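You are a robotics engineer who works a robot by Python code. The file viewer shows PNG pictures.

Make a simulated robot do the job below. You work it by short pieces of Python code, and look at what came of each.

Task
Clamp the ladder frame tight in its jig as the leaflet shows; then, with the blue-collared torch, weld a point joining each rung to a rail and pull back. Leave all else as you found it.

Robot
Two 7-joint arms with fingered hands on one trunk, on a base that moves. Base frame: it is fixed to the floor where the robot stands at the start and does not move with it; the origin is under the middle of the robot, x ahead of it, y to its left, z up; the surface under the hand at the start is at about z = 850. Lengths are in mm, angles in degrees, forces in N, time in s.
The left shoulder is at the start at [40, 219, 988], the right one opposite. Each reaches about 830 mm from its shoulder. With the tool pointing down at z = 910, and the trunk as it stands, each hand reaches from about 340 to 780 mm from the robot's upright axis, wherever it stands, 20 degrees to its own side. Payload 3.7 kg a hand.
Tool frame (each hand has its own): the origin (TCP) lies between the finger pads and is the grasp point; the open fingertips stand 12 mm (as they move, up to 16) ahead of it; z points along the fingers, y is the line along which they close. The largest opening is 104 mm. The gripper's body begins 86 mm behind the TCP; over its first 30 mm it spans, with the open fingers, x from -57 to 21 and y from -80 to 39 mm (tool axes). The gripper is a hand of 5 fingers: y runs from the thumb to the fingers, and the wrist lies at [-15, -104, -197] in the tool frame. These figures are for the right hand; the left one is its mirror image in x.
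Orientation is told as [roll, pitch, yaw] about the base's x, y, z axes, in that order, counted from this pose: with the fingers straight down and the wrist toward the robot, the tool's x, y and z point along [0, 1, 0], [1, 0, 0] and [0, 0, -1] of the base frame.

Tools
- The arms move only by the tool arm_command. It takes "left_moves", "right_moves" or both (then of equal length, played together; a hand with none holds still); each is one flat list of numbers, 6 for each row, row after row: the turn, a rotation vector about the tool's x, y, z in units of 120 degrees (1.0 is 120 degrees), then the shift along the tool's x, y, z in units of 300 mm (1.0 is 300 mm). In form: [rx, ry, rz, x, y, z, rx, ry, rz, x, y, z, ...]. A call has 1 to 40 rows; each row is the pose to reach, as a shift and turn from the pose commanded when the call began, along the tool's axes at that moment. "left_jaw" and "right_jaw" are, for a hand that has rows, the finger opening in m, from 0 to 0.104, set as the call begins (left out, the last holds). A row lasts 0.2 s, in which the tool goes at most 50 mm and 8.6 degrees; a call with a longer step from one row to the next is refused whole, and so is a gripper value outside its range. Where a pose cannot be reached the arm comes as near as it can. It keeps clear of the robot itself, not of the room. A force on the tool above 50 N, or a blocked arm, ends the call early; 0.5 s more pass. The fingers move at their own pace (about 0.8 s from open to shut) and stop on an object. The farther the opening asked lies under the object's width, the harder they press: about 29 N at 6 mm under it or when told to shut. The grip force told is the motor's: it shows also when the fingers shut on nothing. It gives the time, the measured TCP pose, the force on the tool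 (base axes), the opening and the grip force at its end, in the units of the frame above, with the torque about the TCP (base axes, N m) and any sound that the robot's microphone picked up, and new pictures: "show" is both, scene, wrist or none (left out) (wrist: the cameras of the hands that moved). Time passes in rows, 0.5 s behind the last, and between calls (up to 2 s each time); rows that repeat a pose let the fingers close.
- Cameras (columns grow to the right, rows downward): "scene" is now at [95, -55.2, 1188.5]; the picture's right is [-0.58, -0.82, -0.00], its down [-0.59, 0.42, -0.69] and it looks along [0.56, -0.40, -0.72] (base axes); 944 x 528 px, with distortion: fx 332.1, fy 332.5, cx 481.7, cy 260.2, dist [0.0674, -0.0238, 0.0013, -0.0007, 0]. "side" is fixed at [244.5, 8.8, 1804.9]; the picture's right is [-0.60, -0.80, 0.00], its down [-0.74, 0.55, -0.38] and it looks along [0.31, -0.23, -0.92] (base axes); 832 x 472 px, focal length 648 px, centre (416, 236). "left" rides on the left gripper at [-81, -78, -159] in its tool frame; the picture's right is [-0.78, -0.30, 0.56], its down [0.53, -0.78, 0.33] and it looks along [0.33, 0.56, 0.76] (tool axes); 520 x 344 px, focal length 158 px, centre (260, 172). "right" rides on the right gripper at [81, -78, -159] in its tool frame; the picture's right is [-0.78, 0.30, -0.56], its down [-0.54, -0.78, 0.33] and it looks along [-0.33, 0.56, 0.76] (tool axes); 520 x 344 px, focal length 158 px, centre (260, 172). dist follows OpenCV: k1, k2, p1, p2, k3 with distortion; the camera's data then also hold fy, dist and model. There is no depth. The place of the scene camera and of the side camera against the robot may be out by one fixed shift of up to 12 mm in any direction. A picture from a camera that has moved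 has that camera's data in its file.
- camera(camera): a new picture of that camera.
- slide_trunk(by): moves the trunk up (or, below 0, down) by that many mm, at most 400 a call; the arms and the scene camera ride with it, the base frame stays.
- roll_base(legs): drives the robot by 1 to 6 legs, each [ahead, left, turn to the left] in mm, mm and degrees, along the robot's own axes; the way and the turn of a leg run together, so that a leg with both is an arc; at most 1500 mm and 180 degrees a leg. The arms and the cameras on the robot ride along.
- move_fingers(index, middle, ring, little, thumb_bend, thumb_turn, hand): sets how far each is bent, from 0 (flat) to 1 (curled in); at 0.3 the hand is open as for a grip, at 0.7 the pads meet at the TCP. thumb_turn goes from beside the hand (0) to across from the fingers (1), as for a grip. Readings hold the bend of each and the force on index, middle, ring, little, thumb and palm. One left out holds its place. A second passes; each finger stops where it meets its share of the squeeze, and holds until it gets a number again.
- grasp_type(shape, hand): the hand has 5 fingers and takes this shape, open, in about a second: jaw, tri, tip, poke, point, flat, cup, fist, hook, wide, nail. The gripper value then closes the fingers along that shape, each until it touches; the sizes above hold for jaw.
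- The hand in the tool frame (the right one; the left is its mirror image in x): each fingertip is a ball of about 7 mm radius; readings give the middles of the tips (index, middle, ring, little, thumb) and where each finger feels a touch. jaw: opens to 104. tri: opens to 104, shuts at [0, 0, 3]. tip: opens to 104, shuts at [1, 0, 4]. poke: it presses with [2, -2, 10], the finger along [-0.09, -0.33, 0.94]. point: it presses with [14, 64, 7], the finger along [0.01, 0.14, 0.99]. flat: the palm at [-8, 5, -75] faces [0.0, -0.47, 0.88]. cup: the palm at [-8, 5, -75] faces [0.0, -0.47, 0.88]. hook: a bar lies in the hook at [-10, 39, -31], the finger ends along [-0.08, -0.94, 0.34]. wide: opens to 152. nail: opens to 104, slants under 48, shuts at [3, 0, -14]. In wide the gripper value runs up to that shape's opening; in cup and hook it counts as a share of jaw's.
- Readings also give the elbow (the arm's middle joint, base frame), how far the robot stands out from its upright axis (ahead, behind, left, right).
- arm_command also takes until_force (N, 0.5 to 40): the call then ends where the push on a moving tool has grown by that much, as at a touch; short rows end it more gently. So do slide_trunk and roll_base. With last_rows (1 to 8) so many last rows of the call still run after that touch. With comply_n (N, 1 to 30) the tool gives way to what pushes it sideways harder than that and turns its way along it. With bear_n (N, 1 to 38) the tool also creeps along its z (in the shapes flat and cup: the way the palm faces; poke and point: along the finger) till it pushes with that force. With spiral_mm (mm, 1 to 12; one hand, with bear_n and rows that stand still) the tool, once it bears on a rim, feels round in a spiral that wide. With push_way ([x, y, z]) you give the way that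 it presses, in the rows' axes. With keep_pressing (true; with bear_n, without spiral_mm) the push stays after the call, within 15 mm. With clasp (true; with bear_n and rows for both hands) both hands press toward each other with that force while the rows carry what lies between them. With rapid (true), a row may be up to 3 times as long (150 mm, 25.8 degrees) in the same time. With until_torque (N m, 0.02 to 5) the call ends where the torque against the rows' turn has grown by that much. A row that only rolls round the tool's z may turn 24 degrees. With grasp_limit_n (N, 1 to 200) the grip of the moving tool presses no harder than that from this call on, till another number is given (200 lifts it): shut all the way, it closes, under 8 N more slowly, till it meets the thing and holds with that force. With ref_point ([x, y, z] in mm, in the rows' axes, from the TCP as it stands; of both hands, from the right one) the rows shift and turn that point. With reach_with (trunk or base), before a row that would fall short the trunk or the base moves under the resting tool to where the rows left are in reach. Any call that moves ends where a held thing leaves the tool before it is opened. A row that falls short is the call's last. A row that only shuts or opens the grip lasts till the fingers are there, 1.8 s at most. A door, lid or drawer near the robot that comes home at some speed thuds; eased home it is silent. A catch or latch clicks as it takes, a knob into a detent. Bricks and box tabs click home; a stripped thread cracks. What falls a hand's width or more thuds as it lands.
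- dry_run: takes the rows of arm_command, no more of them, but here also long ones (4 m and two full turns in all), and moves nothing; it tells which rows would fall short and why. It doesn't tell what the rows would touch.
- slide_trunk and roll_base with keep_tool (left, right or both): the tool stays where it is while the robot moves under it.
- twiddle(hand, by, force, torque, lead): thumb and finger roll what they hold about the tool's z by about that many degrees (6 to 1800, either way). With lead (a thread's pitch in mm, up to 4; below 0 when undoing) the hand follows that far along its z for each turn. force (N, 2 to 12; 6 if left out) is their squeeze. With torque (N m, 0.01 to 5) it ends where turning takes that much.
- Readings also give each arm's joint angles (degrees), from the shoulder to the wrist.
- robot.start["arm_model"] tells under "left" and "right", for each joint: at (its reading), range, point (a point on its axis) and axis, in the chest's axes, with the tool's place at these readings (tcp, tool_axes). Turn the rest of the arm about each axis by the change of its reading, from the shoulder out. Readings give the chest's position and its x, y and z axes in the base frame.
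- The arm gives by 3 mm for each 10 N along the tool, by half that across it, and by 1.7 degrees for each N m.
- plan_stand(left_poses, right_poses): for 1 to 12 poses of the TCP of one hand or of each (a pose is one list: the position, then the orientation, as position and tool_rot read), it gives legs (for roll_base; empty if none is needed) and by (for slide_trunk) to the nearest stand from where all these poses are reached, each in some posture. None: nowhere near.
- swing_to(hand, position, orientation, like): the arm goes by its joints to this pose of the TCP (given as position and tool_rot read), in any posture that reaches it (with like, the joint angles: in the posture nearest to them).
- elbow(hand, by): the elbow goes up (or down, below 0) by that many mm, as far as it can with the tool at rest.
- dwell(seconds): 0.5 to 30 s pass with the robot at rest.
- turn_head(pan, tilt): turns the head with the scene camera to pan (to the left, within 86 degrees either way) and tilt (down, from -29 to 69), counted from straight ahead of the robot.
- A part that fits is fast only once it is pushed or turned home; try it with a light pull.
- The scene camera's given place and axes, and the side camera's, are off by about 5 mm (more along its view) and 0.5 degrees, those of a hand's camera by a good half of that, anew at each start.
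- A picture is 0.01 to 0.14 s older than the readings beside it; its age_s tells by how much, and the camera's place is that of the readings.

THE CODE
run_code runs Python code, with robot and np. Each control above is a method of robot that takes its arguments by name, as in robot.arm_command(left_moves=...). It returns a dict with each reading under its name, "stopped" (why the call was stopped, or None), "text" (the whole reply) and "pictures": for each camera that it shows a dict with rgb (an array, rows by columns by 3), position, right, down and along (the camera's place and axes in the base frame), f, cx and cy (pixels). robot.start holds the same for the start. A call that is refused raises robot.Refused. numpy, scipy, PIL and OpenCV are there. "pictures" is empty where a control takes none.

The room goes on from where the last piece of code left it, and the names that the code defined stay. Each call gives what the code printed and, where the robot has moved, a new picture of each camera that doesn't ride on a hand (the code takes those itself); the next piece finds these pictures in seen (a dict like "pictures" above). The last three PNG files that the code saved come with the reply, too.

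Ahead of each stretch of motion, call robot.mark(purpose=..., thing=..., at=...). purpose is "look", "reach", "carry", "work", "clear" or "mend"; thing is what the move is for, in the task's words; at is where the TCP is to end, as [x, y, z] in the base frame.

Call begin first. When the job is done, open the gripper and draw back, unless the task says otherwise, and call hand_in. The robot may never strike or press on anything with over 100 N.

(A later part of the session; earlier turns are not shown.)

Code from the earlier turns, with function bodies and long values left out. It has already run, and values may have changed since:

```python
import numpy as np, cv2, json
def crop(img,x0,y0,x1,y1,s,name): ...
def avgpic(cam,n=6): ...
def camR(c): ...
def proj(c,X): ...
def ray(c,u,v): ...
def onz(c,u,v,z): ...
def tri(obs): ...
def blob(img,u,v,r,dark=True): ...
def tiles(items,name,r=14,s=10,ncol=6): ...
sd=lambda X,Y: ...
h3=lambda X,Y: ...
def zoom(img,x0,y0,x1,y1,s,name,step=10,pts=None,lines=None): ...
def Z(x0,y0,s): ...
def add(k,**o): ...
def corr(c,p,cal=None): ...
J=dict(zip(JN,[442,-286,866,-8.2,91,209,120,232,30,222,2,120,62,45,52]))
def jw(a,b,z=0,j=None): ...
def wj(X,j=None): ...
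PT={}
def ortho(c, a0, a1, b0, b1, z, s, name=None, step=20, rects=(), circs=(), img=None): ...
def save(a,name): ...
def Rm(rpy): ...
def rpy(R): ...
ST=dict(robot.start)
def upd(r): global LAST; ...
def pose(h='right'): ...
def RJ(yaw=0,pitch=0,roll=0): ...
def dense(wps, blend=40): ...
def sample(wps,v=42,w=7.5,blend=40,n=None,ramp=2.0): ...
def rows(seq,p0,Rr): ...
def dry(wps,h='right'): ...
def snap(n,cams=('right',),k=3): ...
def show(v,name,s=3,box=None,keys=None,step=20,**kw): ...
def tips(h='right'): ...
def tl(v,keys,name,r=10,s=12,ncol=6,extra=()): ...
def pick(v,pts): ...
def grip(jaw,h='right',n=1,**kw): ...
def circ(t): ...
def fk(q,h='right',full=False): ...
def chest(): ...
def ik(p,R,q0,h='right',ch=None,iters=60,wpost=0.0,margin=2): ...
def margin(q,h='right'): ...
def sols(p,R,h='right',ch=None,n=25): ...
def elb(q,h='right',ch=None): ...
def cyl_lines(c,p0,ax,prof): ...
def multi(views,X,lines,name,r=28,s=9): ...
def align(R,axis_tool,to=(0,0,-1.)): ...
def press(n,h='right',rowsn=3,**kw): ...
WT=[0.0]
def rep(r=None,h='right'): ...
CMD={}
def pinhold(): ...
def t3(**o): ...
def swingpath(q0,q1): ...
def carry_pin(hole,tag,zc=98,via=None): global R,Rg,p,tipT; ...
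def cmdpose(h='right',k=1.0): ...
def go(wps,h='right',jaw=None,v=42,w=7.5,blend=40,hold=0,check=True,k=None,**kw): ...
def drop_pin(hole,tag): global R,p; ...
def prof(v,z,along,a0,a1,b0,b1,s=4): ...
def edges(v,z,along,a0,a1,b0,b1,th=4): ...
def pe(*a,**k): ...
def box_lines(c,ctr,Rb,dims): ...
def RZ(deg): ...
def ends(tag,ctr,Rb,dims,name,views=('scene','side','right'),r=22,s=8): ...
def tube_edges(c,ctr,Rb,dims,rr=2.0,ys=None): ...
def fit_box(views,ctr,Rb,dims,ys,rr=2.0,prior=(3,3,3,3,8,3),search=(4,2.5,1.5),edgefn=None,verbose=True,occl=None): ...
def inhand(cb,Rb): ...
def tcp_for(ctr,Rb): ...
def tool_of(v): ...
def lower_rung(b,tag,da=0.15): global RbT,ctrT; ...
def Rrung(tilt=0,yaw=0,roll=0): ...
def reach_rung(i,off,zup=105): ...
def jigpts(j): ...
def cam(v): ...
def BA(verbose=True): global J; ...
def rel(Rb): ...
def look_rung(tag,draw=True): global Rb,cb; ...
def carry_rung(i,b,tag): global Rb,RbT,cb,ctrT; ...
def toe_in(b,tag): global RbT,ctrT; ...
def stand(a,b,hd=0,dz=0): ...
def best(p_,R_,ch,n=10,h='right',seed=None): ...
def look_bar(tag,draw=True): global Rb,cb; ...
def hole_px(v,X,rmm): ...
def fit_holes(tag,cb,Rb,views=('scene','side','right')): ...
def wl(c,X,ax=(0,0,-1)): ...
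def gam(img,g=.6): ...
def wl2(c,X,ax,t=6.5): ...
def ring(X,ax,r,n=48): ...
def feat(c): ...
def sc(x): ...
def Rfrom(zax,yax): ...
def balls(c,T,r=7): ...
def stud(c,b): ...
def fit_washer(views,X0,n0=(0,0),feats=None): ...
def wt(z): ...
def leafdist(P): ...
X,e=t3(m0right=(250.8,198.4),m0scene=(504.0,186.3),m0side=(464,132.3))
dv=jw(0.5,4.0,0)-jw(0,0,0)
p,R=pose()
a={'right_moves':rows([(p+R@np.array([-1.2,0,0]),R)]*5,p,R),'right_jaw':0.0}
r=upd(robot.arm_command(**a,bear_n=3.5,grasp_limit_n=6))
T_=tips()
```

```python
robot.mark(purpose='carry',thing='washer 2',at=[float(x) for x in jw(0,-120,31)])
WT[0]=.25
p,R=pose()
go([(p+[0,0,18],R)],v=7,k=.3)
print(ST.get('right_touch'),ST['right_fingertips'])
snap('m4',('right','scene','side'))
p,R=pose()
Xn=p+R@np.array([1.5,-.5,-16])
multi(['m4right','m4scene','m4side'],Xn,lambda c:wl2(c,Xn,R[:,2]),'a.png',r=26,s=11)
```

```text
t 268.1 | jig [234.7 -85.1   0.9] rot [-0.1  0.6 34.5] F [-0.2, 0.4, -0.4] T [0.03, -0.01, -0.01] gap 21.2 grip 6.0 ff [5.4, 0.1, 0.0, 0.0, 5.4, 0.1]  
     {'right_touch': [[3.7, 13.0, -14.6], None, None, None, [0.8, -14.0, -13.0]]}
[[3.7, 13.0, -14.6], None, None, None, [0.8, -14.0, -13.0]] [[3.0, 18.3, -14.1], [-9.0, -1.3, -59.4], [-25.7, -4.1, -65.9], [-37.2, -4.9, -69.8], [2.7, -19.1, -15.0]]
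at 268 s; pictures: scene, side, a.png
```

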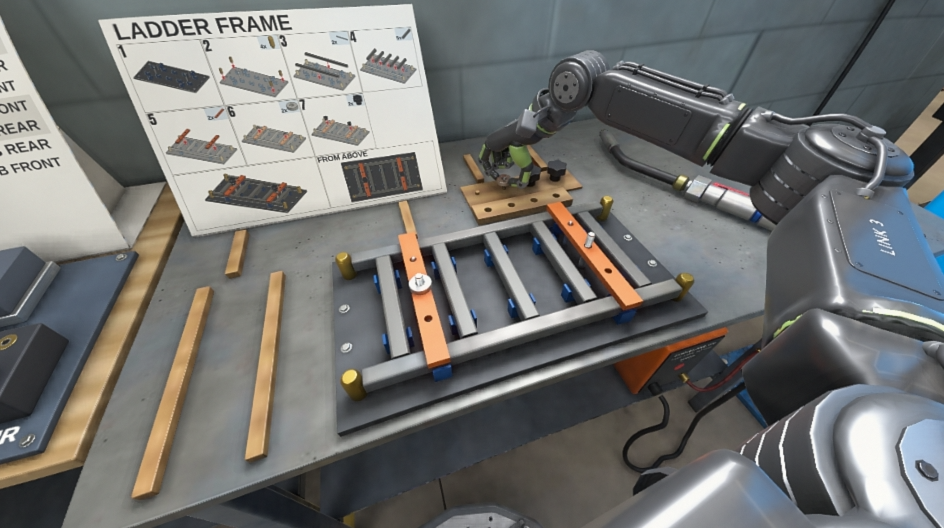

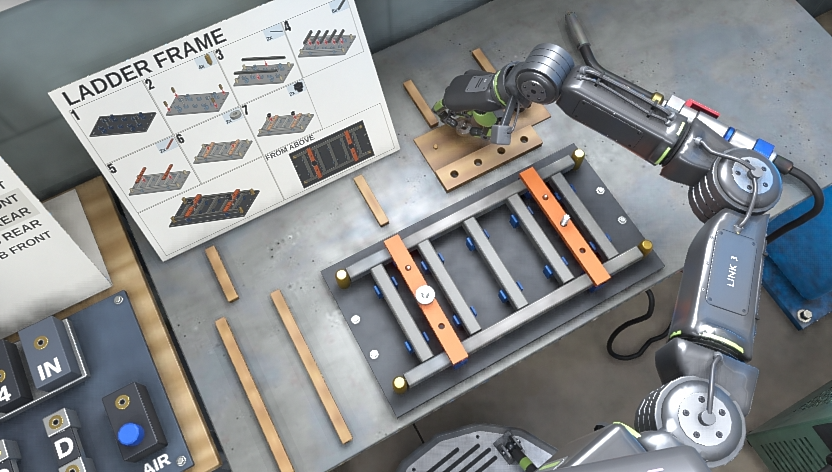

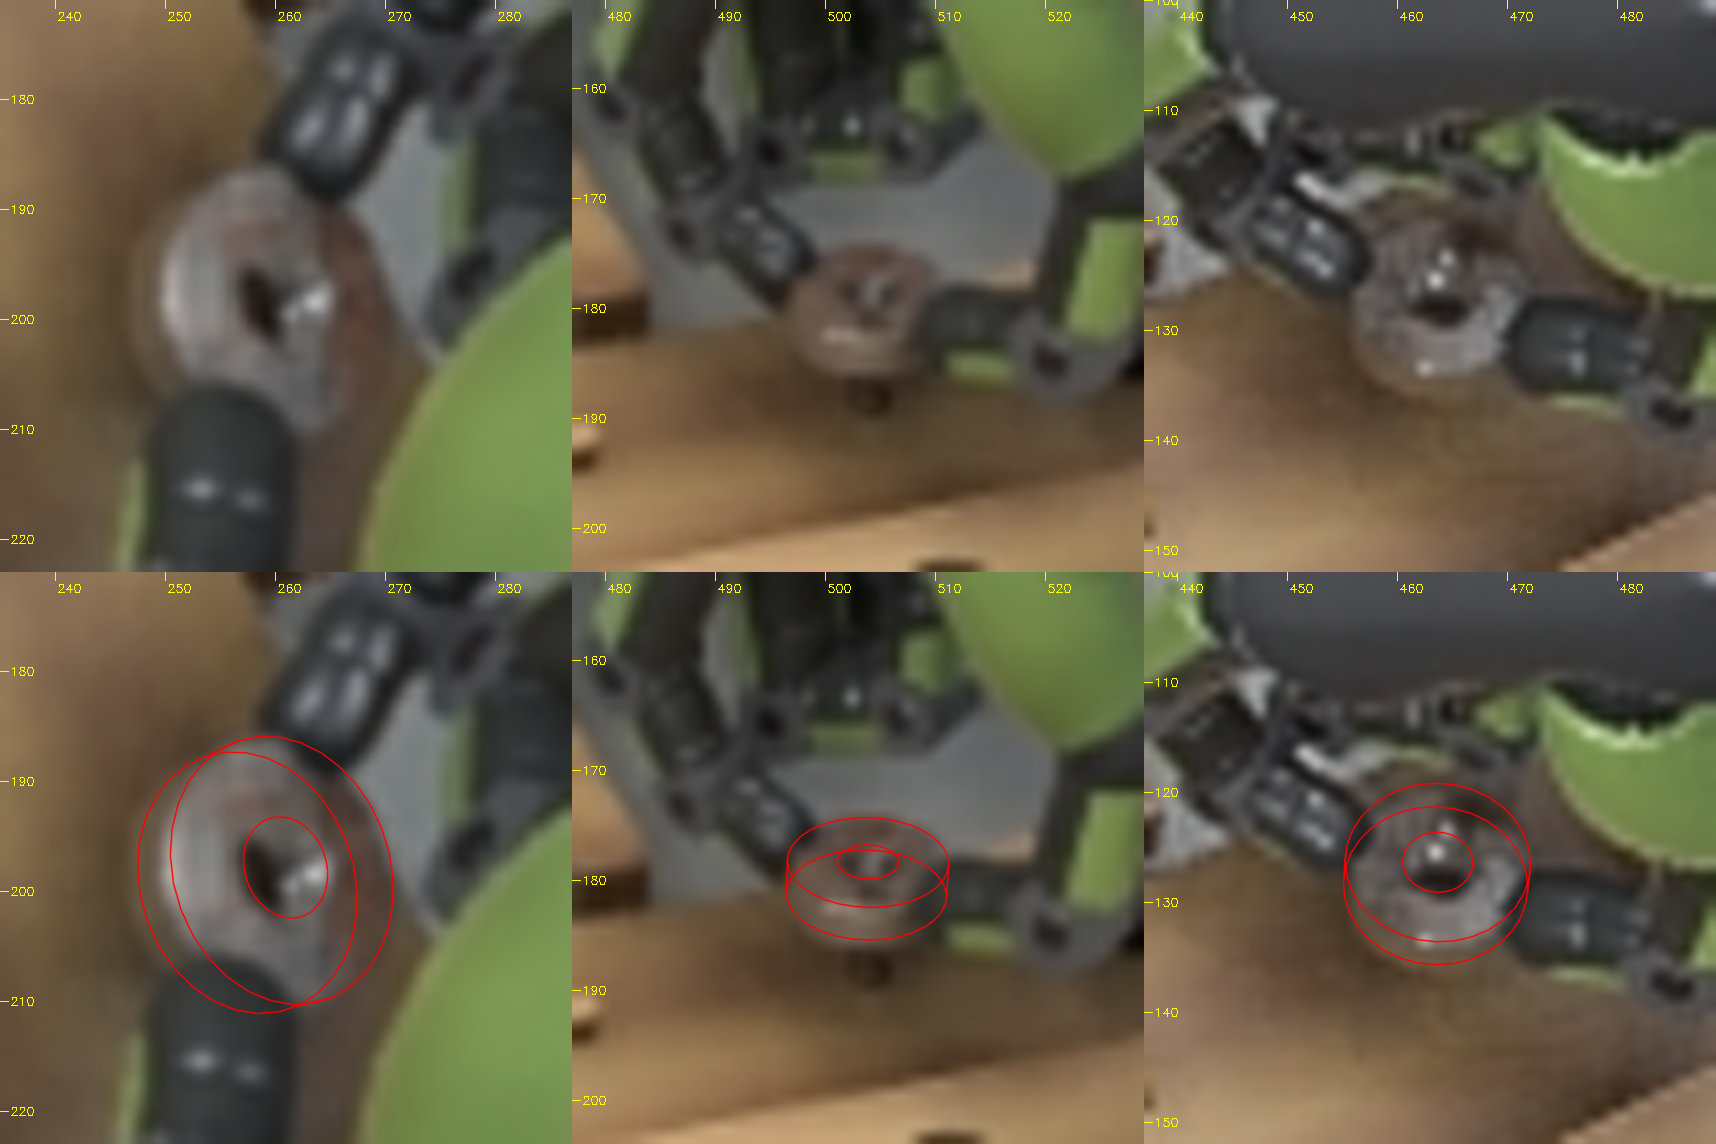

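```python
wT=np.array([1.8,-0.6,-11.0])
R9=RJ(80)
hov=jw(0,-120,74.5)-R9@wT
print(best(hov,R9,chest()))
p,R=pose()
go([(p+[0,0,62]+(jw(-15,0,0)-jw(0,0,0)),RJ(42),40),(hov+[0,0,14],R9,14),(hov,R9)],v=32,w=6,k=.3)
print(ST.get('right_touch'),ST['right_fingertips'])
snap('m5',('right','scene','side'))
p,R=pose()
Xn=p+R@(wT-[0,0,3.8])
multi(['m5right','m5scene','m5side'],Xn,lambda c:wl2(c,Xn,R[:,2],7.5)+stud(c,-120),'a.png',r=24,s=12)
```

```text
[ 68.67  90.92 -52.87 112.95 124.19 -79.27 -47.89]
t 270.9 | jig [   2.2 -119.7   63.6] rot [ 0.3 -0.1 79.9] F [0.3, 1.0, -0.1] T [0.04, 0.02, 0.02] gap 21.2 grip 5.8 ff [5.4, 0.0, 0.1, 0.0, 5.5, 0.0]  
     {'right_touch': [[3.7, 14.2, -14.3], None, None, None, [1.1, -14.0, -14.3]]}
[[3.7, 14.2, -14.3], None, None, None, [1.1, -14.0, -14.3]] [[3.0, 18.3, -14.1], [-9.0, -1.3, -59.4], [-25.7, -4.1, -65.9], [-37.2, -4.9, -69.8], [2.7, -19.1, -15.0]]
at 271 s; pictures: scene, side, a.png
```

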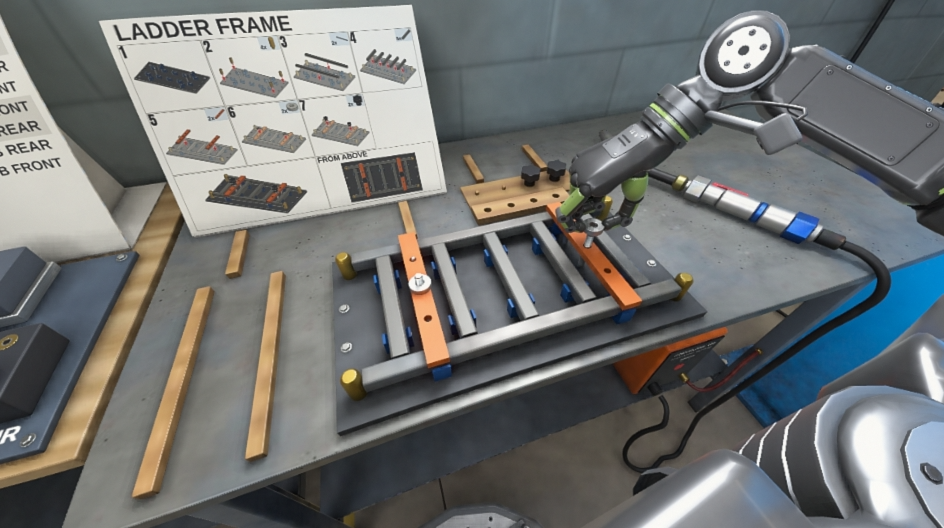

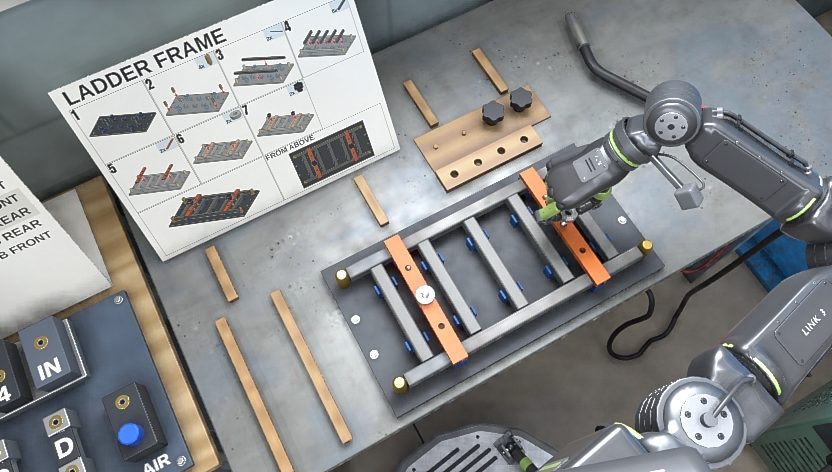

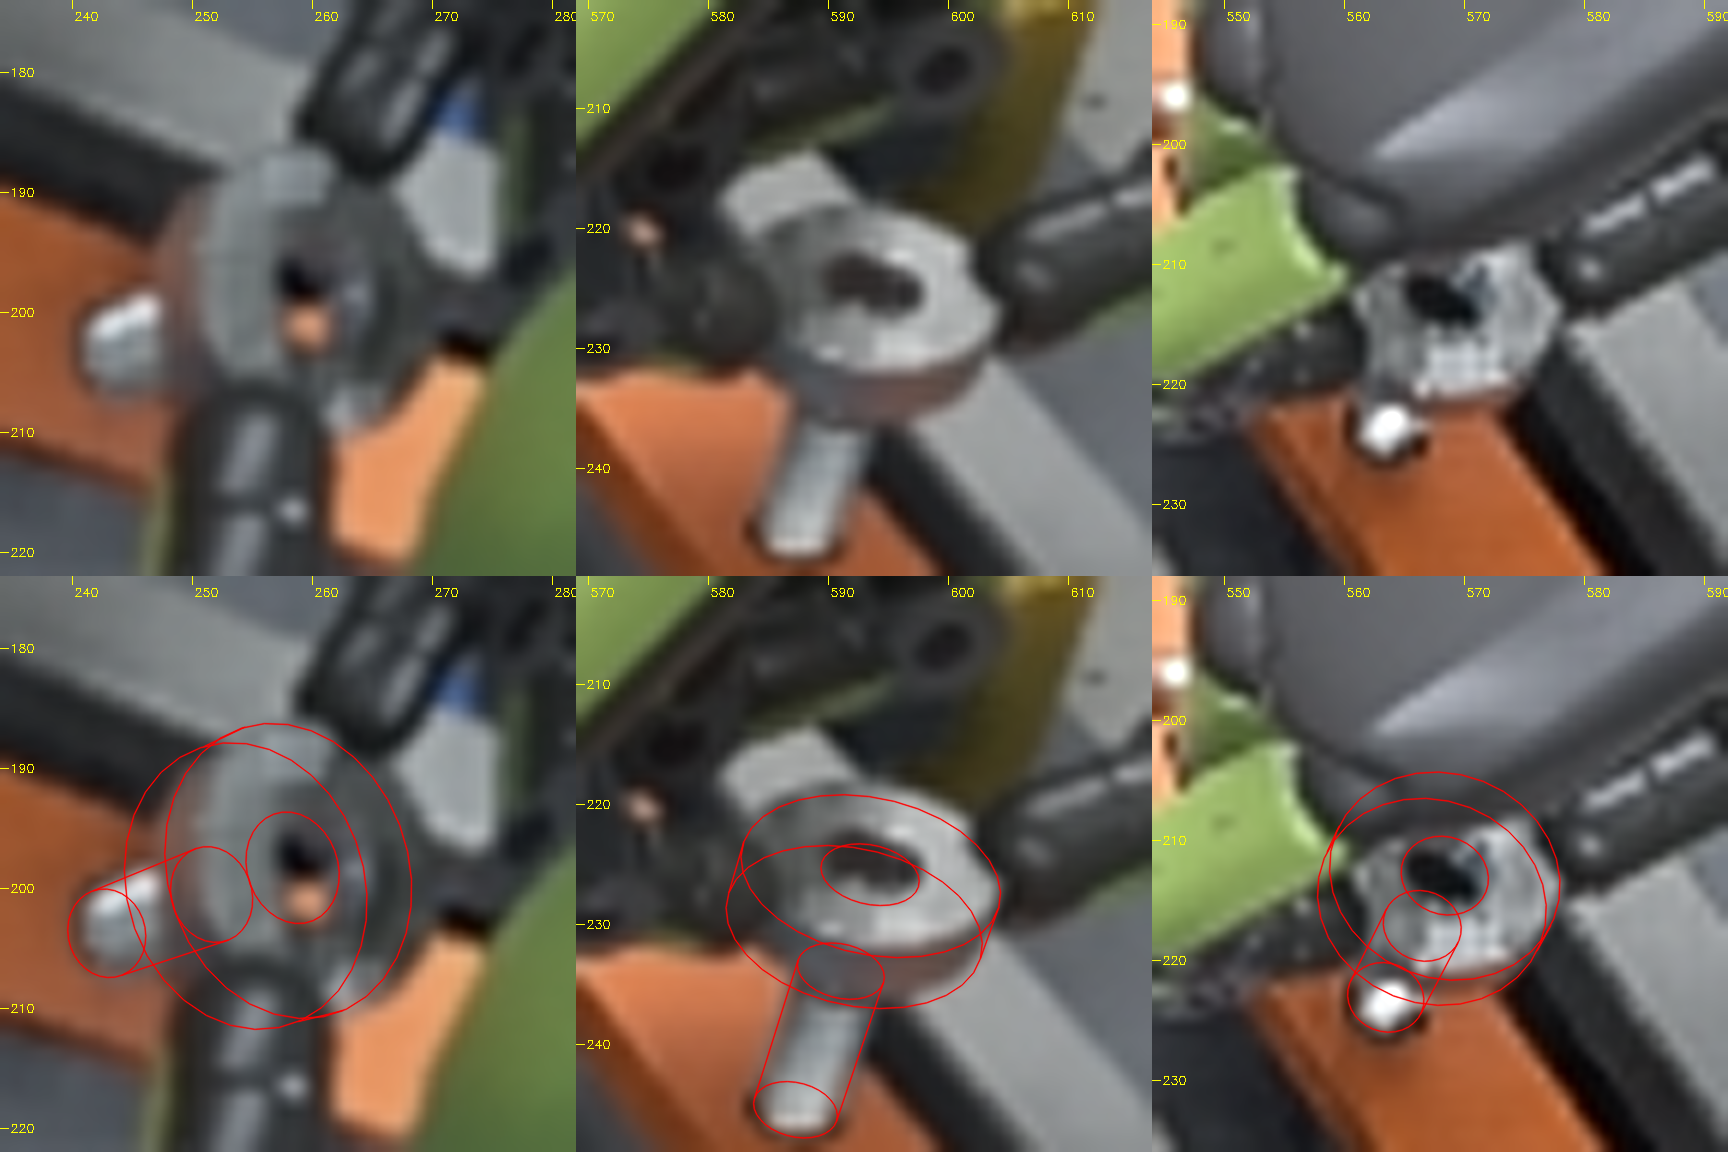

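```python
X,e=t3(m5scene=(593.9,225.0),m5side=(568.9,212.4));print(wj(X),e)
X3,e=t3(m5scene=(593.9,225.0),m5side=(568.9,212.4),m5right=(260.6,198.4));print(wj(X3),e)
print('stud base',wj(onz(cam('m5scene'),587.6,245.2,J['z']+42.3)),wj(onz(cam('m5side'),563.5,223.2,J['z']+42.3)),wj(onz(cam('m5right'),244.3,204.2,J['z']+42.3)))
print('hand: washer',wj(onz(cam('m5right'),260.6,198.4,X[2])))
```

```text
[   0.49 -120.47   79.75] [array([ 0.1, -0. ]), array([-0.1,  0. ])]
[   0.81 -120.29   80.35] [array([-0. , -0.5]), array([-0.2, -0.3]), array([-1. , -0.2])]
stud base [   0.33 -120.7    42.3 ] [  -0.14 -119.94   42.3 ] [   2.07 -119.97   42.3 ]
hand: washer [   2.45 -119.79   79.75]
at 271 s; pictures: none, as the robot has not moved
```

```python
p,R=cmdpose(k=1)
dv=jw(-0.4,0.1,0)-jw(0,0,0)
go([(p+dv+[0,0,-5],R,2),(p+dv+[0,0,-31],R)],v=4.5,until_force=2.0,k=1)
print(ST.get('right_touch'))
snap('m6',('right','scene','side'))
p,R=pose();Xn=p+R@(wT-[0,0,3.8]);print(wj(Xn))
multi(['m6right','m6scene','m6side'],Xn,lambda c:wl2(c,jw(0,-120,50),(0,0,-1),7.5)+stud(c,-120),'a.png',r=24,s=12)
```

```text
t 273.4 | jig [   1.3 -120.1   33.5] rot [ 0.3 -0.1 79.9] F [0.1, 0.3, -0.8] T [0.02, -0.01, 0.03] gap 22.2 grip 5.8 ff [5.8, 0.0, 0.0, 0.1, 7.6, 0.1] | stop stopped in row 9 (right hand): the force on the tool changed by as much as was asked; the commanded pose now lies on the row's line, as far along as the tool got
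     {'right_touch': [[4.4, 13.3, -14.1], None, None, None, [2.2, -14.6, -13.1]]}
[[4.4, 13.3, -14.1], None, None, None, [2.2, -14.6, -13.1]]
[  -0.54 -120.38   48.3 ]
at 273 s; pictures: scene, side, a.png
```

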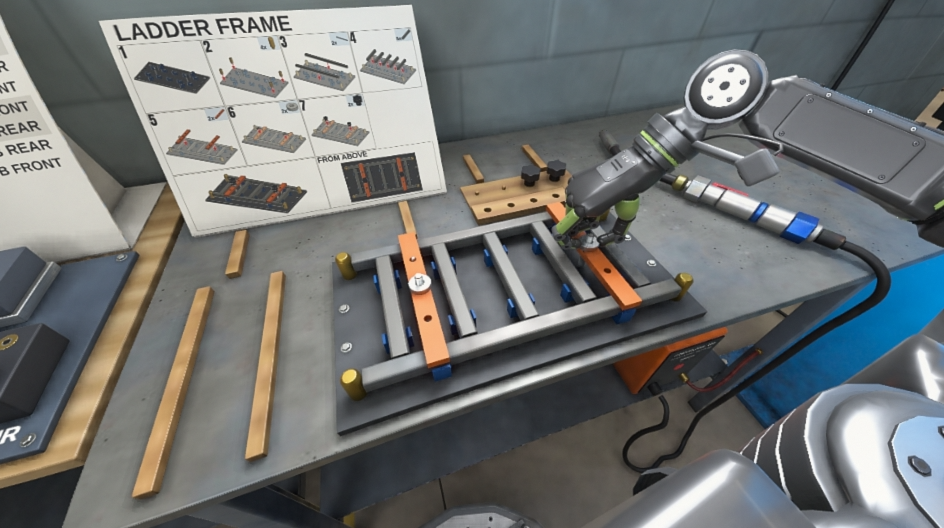

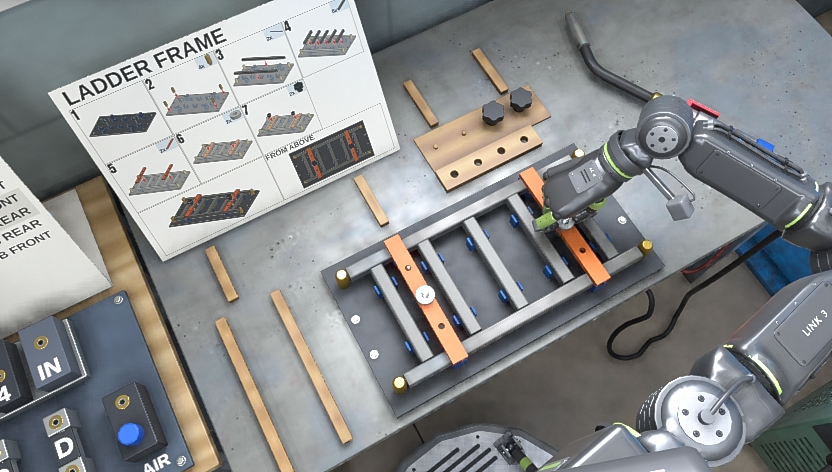

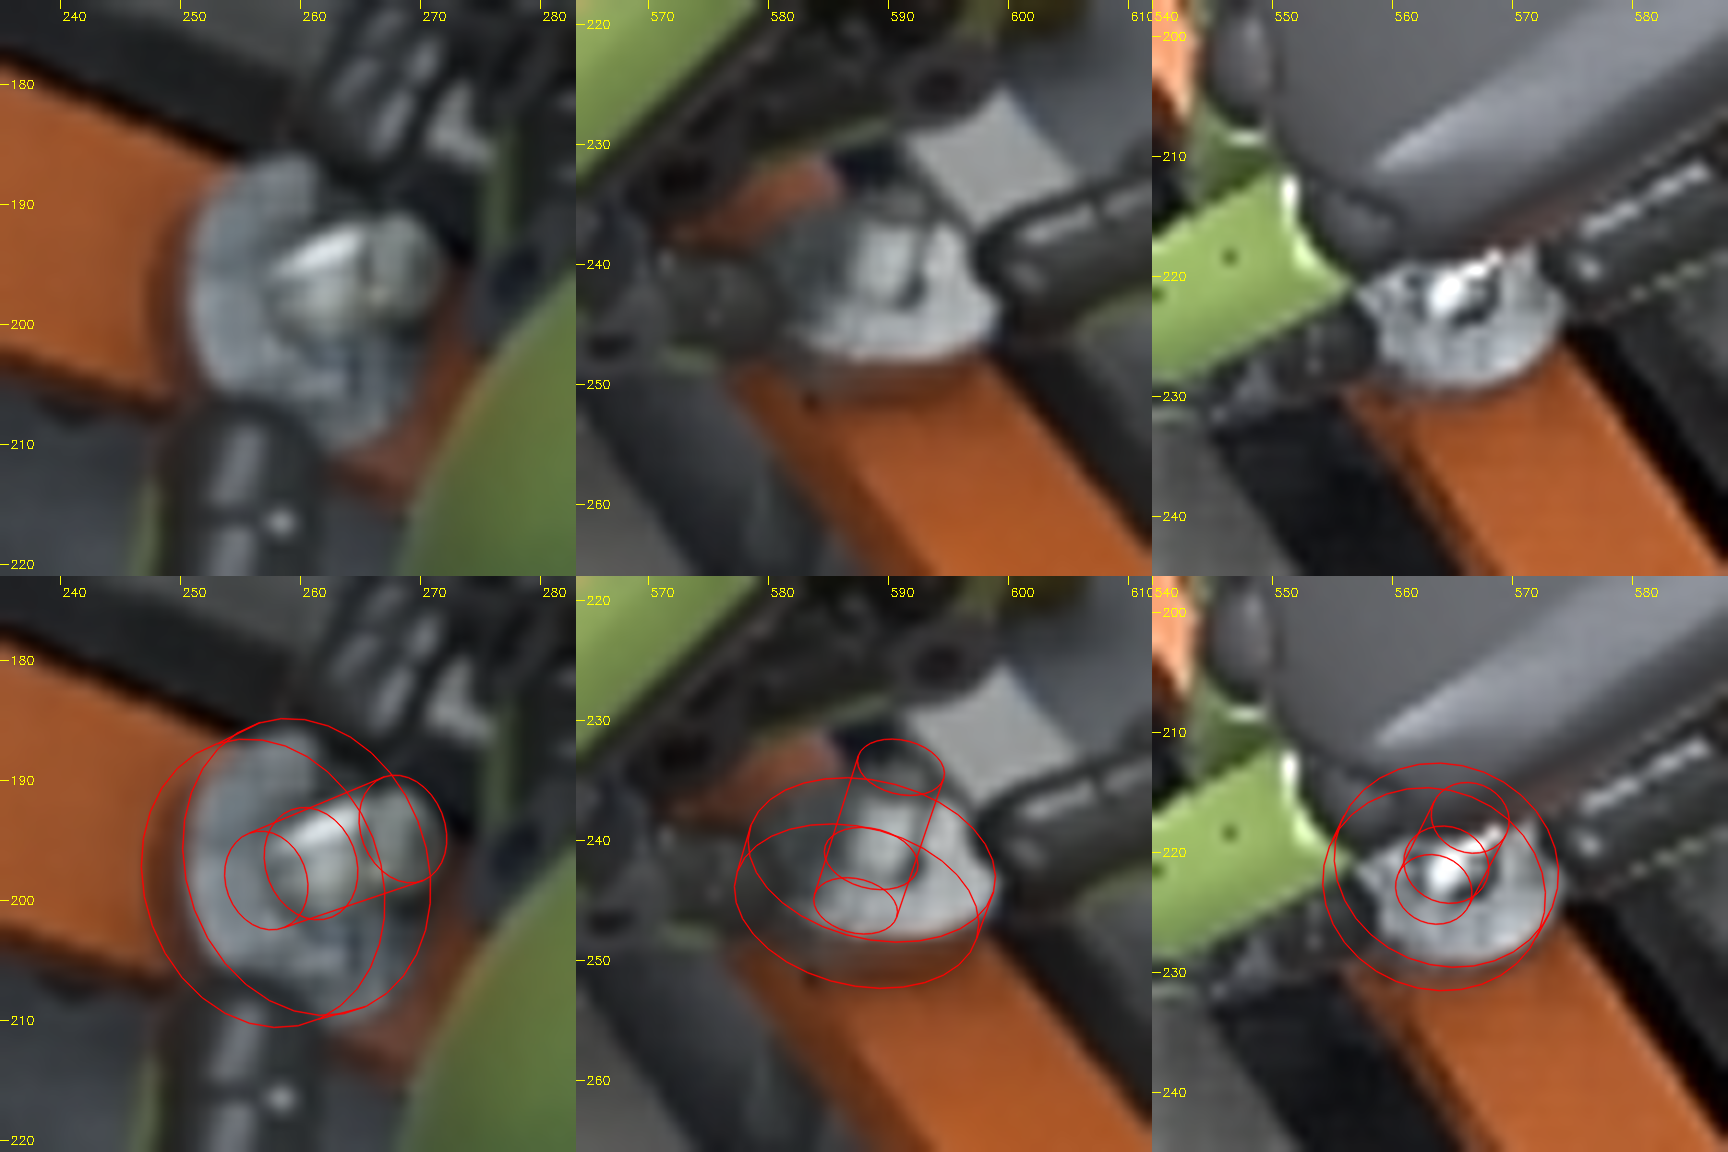

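```python
robot.mark(purpose='clear',thing='washer 2',at=[float(x) for x in jw(5,-120,75)])
WT[0]=0
grip(40,n=1)
robot.mark(purpose='reach',thing='star knob 1',at=[float(x) for x in jw(232,-140.7,21)])
p,R=pose();CMD['right']=None
go([(p+[0,0,45],R,20),(jw(200,-139,72),RJ(8),30),(jw(231,-140.5,48),RJ(0))],v=36,k=.3)
r=upd(robot.grasp_type(shape='tip',hand='right'));rep(r);print(ST['right_fingertips'])
snap('k0',('right','scene','side'))
def star(c,X,th,ax=(0,0,1),R1=20,R2=16.5,t=12):
    ax=np.array(ax,float);ax/=np.linalg.norm(ax);e1=jw(1,0,0)-jw(0,0,0);e1-=ax*(e1@ax);e1/=np.linalg.norm(e1);e2=np.cross(ax,e1)
    ph=np.linspace(0,2*np.pi,73);rr=(R1+R2)/2-(R1-R2)/2*np.cos(6*(ph-np.radians(th)))
    P=X+np.outer(rr*np.cos(ph),e1)+np.outer(rr*np.sin(ph),e2)
    return [proj(c,P),proj(c,P-t*ax)]+cyl_lines(c,X,-ax,[(30,9)])[:1]
multi(['k0right','k0scene','k0side'],PT['K1'],lambda c:star(c,PT['K1'],0)+star(c,PT['K2'],0),'a.png',r=30,s=10)
multi(['k0scene','k0side'],jw(0,-120,48),lambda c:wl2(c,jw(0,-120,50),(0,0,-1),7.5)+stud(c,-120),'b.png',r=24,s=10)
```

```text
t 275.4 | jig [   3.3 -120.    32.8] rot [ 0.4 -0.1 79.9] F [-0.1, 0.7, 0.3] T [-0.01, -0.01, 0.0] gap 41.8 grip 0.0 ff [0.0, 0.0, 0.0, 0.0, 0.0, 0.0]  
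     {'right_mean force': [0.18, 0.01, 0.38]}
   tips [[2.1, 27.0, -14.0], [-10.2, -4.5, -47.2], [-24.8, -6.4, -55.1], [-36.4, -8.5, -61.4], [1.9, -27.6, -15.6]]
t 278.9 | jig [ 232.4 -139.8   49.4] rot [-0.4 -0.3  0.2] F [-0.7, 0.3, -0.1] T [0.01, -0.02, 0.02] gap 41.8 grip 0.1 ff [0.1, 0.1, 0.0, 0.0, 0.0, 0.0]  
t 279.8 | jig [ 232.2 -140.1   49.4] rot [-0.4 -0.3  0.2] F [0.5, 0.1, 0.7] T [-0.02, 0.01, 0.01] gap 90.3 grip 0.1 ff [0.0, 0.0, 0.1, 0.0, 0.0, 0.0]  
[[0.0, 56.1, 2.5], [-10.2, -4.5, -47.2], [-24.8, -6.4, -55.1], [-36.4, -8.5, -61.4], [2.0, -57.2, 1.6]]
at 280 s; pictures: scene, side, a.png, b.png
```

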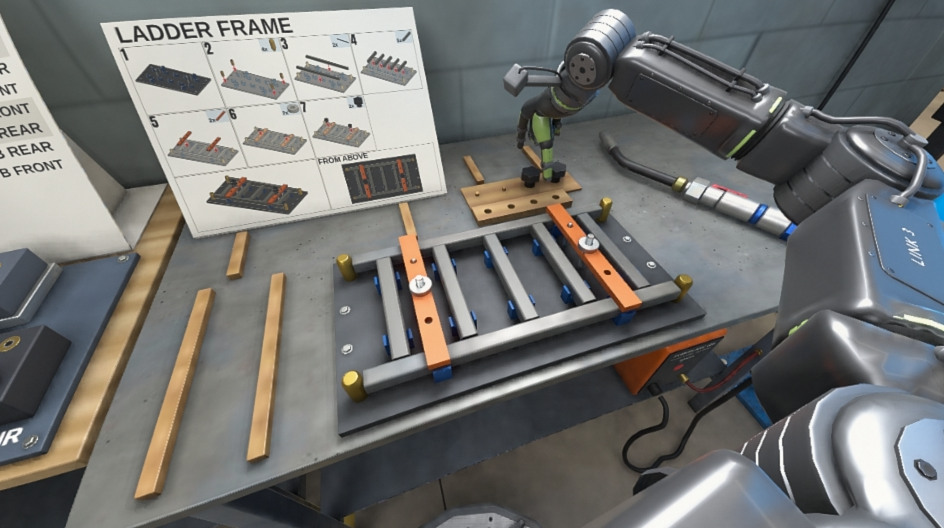

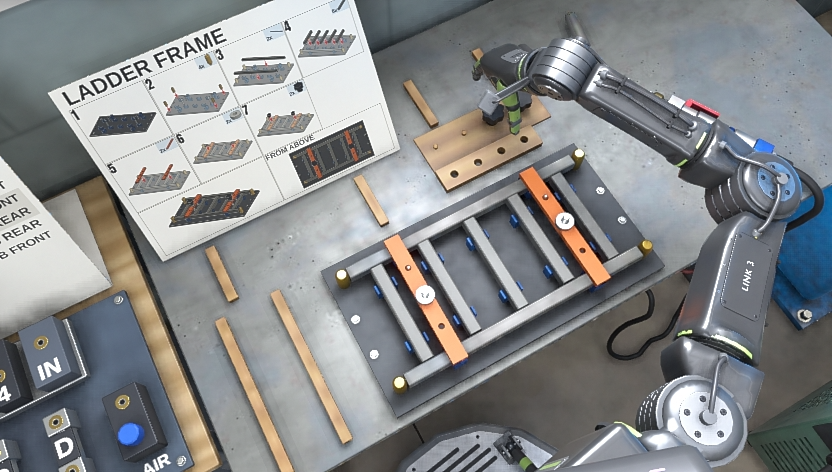

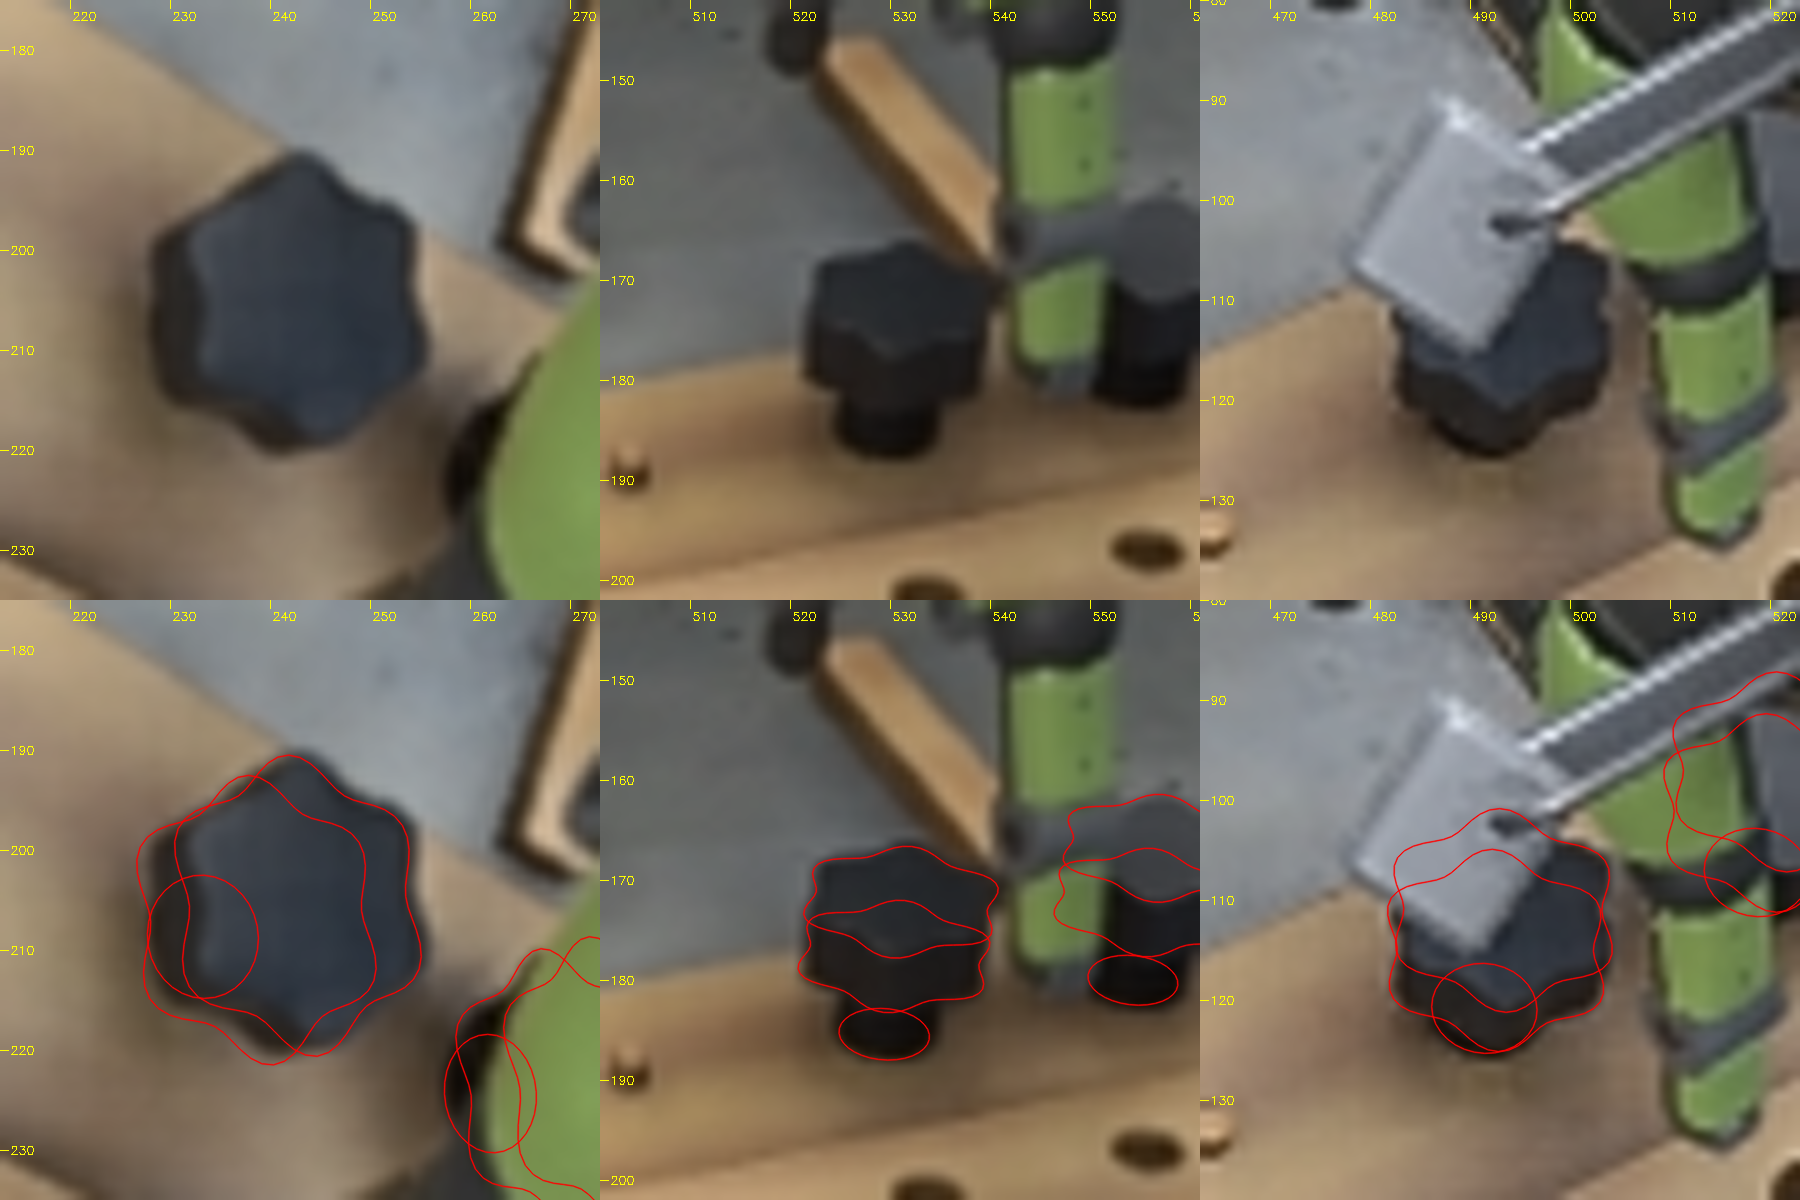

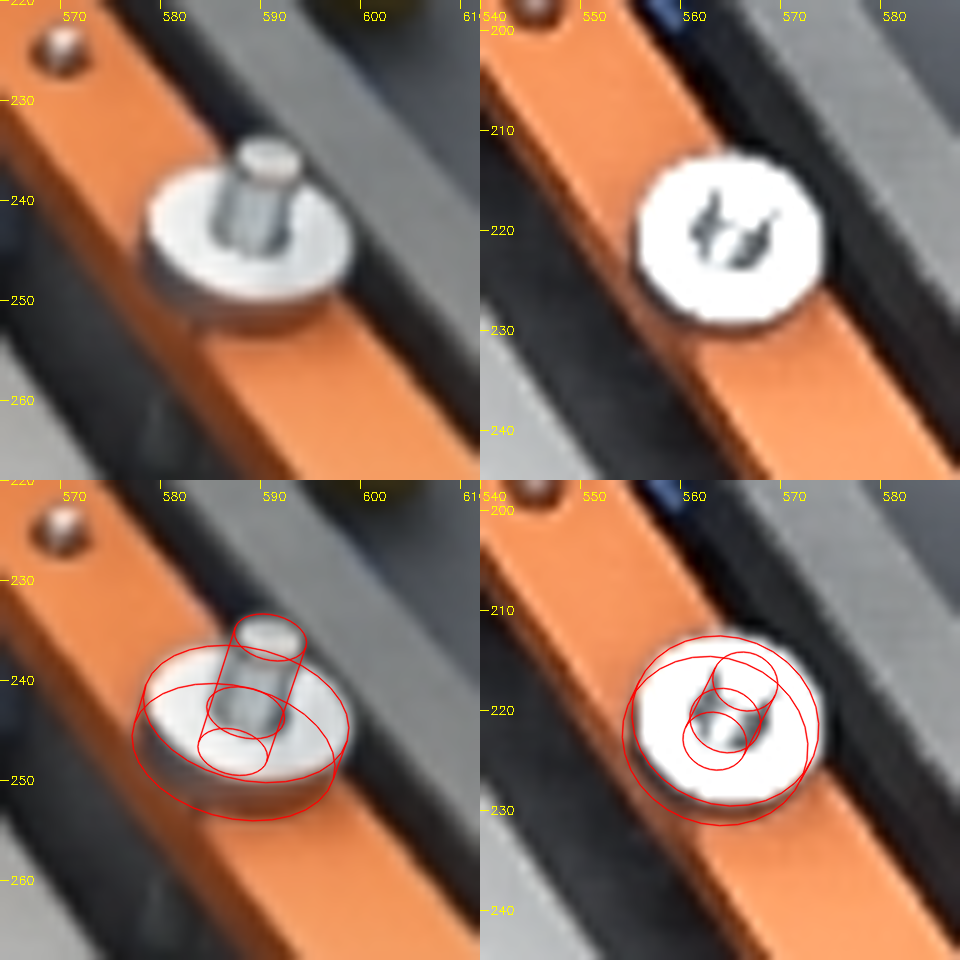

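```python
Xk=onz(cam('k0right'),243.4,204.9,PT['K1'][2]);print(wj(Xk))
Rk=RJ(0,.3)
tg=jw(232.3,-140.1,18.3)-Rk@np.array([1.0,0,3.0])
go([(tg,Rk)],jaw=50,v=10,k=.7)
print(ST['right_fingertips'])
snap('k1',('right','scene'))
T_=tips();print(wj(T_[0]),wj(T_[4]))
multi(['k1right','k1scene'],PT['K1'],lambda c:star(c,PT['K1'],0)+balls(c,T_[[0,4]]),'a.png',r=34,s=10)
```

```text
[ 232.15 -139.8    23.94]
t 283.4 | jig [ 231.8 -139.6   21.6] rot [-0.2  0.1  0.1] F [-0.9, 0.4, -0.5] T [0.0, 0.02, 0.01] gap 47.9 grip 0.0 ff [0.1, 0.0, 0.0, 0.0, 0.1, 0.0]  
[[-0.1, 29.2, 4.1], [-9.0, -4.5, -47.7], [-24.7, -7.2, -56.6], [-36.4, -8.5, -61.4], [0.3, -33.4, 3.3]]
[ 261.02 -139.66   17.44] [ 198.42 -139.39   18.35]
at 283 s; pictures: scene, side, a.png
```

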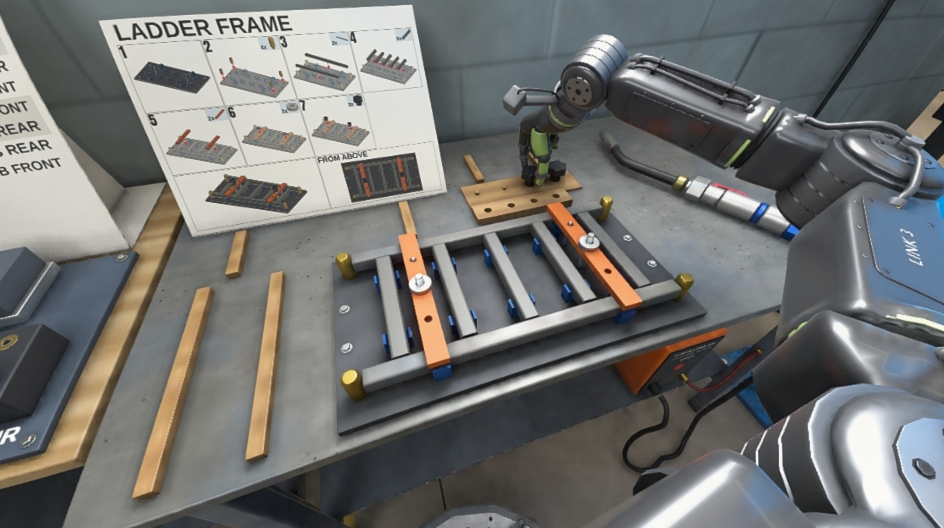

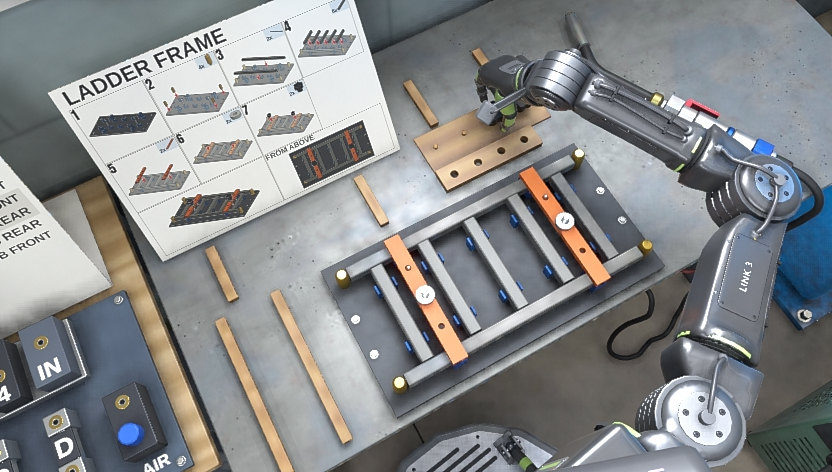

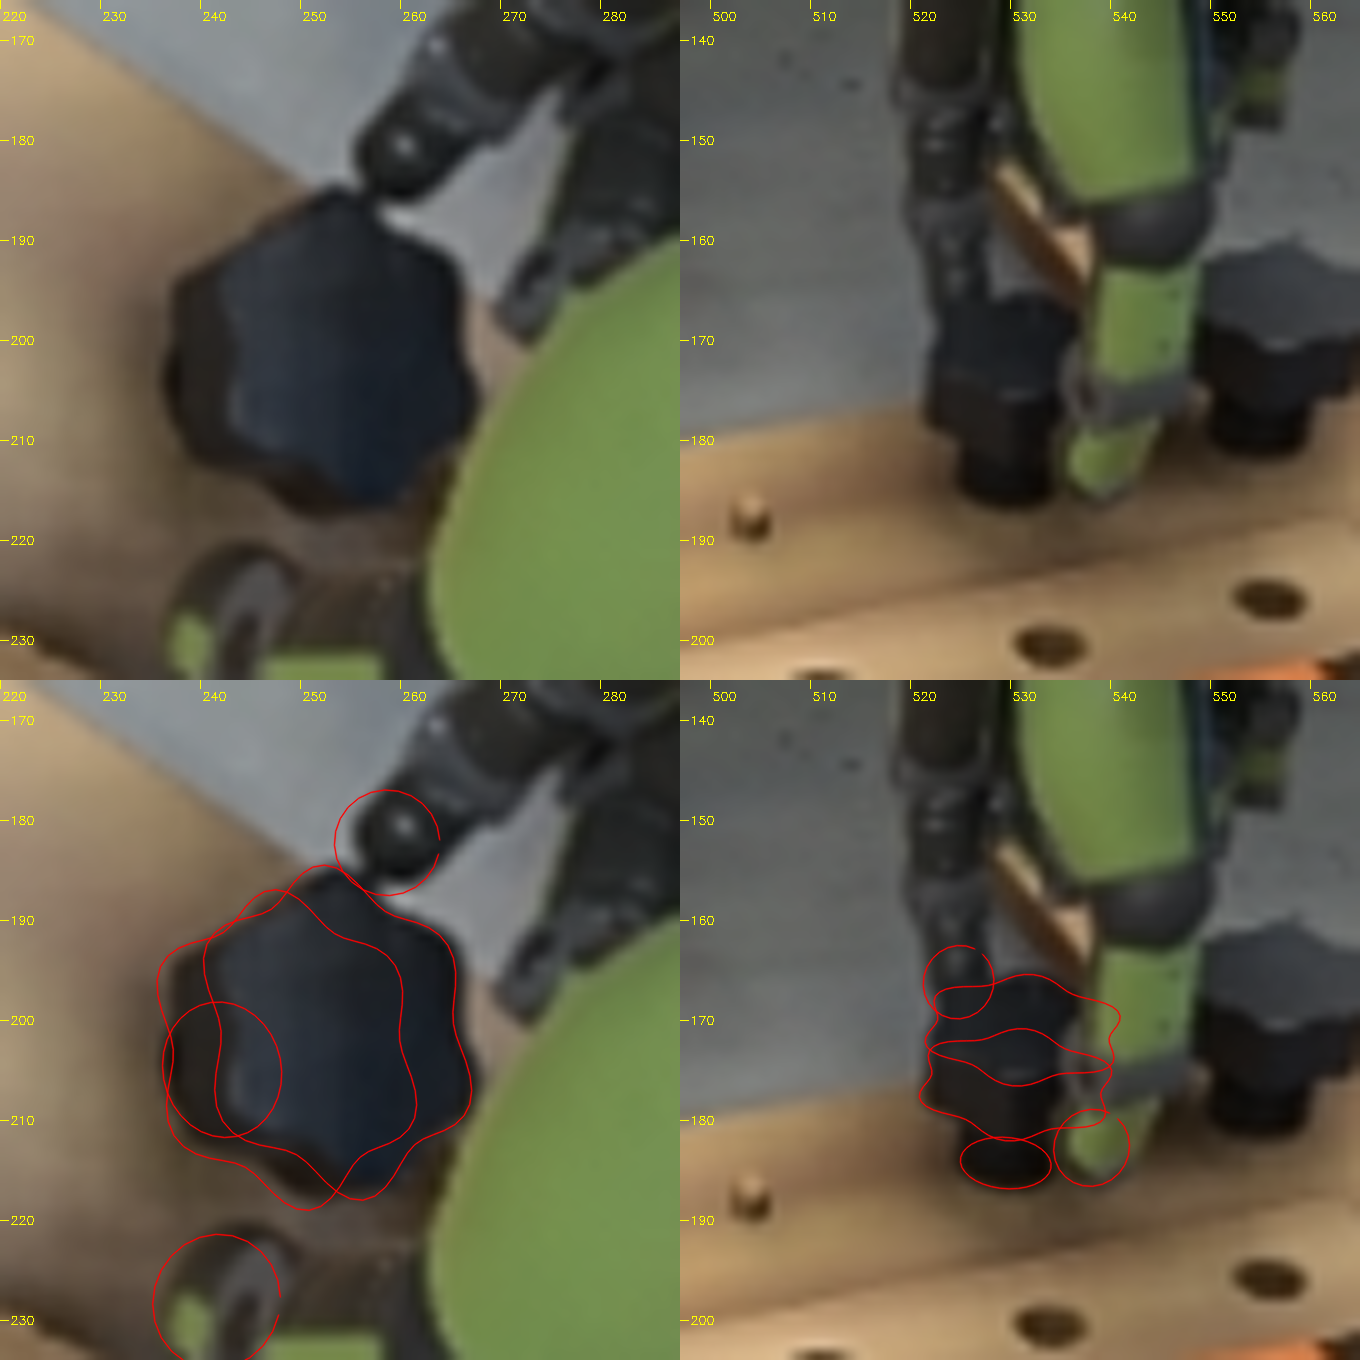

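```python
p,R=cmdpose(k=.5)
q_=p+R@np.array([-.3,1.6,0])
r=upd(robot.arm_command(right_moves=rows([(q_,R)]*5,p,R),right_jaw=.018,grasp_limit_n=11));rep(r);CMD['right']=(q_,R)
print(ST.get('right_touch'),ST['right_fingertips'])
snap('k2',('right','scene'))
T_=tips()
multi(['k2right','k2scene'],PT['K1'],lambda c:star(c,PT['K1'],0)+balls(c,T_[[0,4]]),'a.png',r=30,s=10)
```

```text
t 284.9 | jig [ 232.3 -140.8   21.3] rot [-0.2  0.1  0.1] F [0.0, -0.4, -0.1] T [0.01, -0.01, 0.01] gap 32.1 grip 10.6 ff [10.4, 0.1, 0.1, 0.0, 10.1, 0.1]  
     {'right_mean force': [-0.24, -0.13, 0.24], 'right_touch': [[1.5, 17.5, 4.4], None, None, None, [1.0, -20.1, 2.5]]}
[[1.5, 17.5, 4.4], None, None, None, [1.0, -20.1, 2.5]] [[-0.3, 22.1, 3.9], [-7.8, -2.6, -54.3], [-25.4, -7.3, -61.8], [-35.7, -7.7, -67.9], [-0.3, -25.1, 2.6]]
at 285 s; pictures: scene, side, a.png
```

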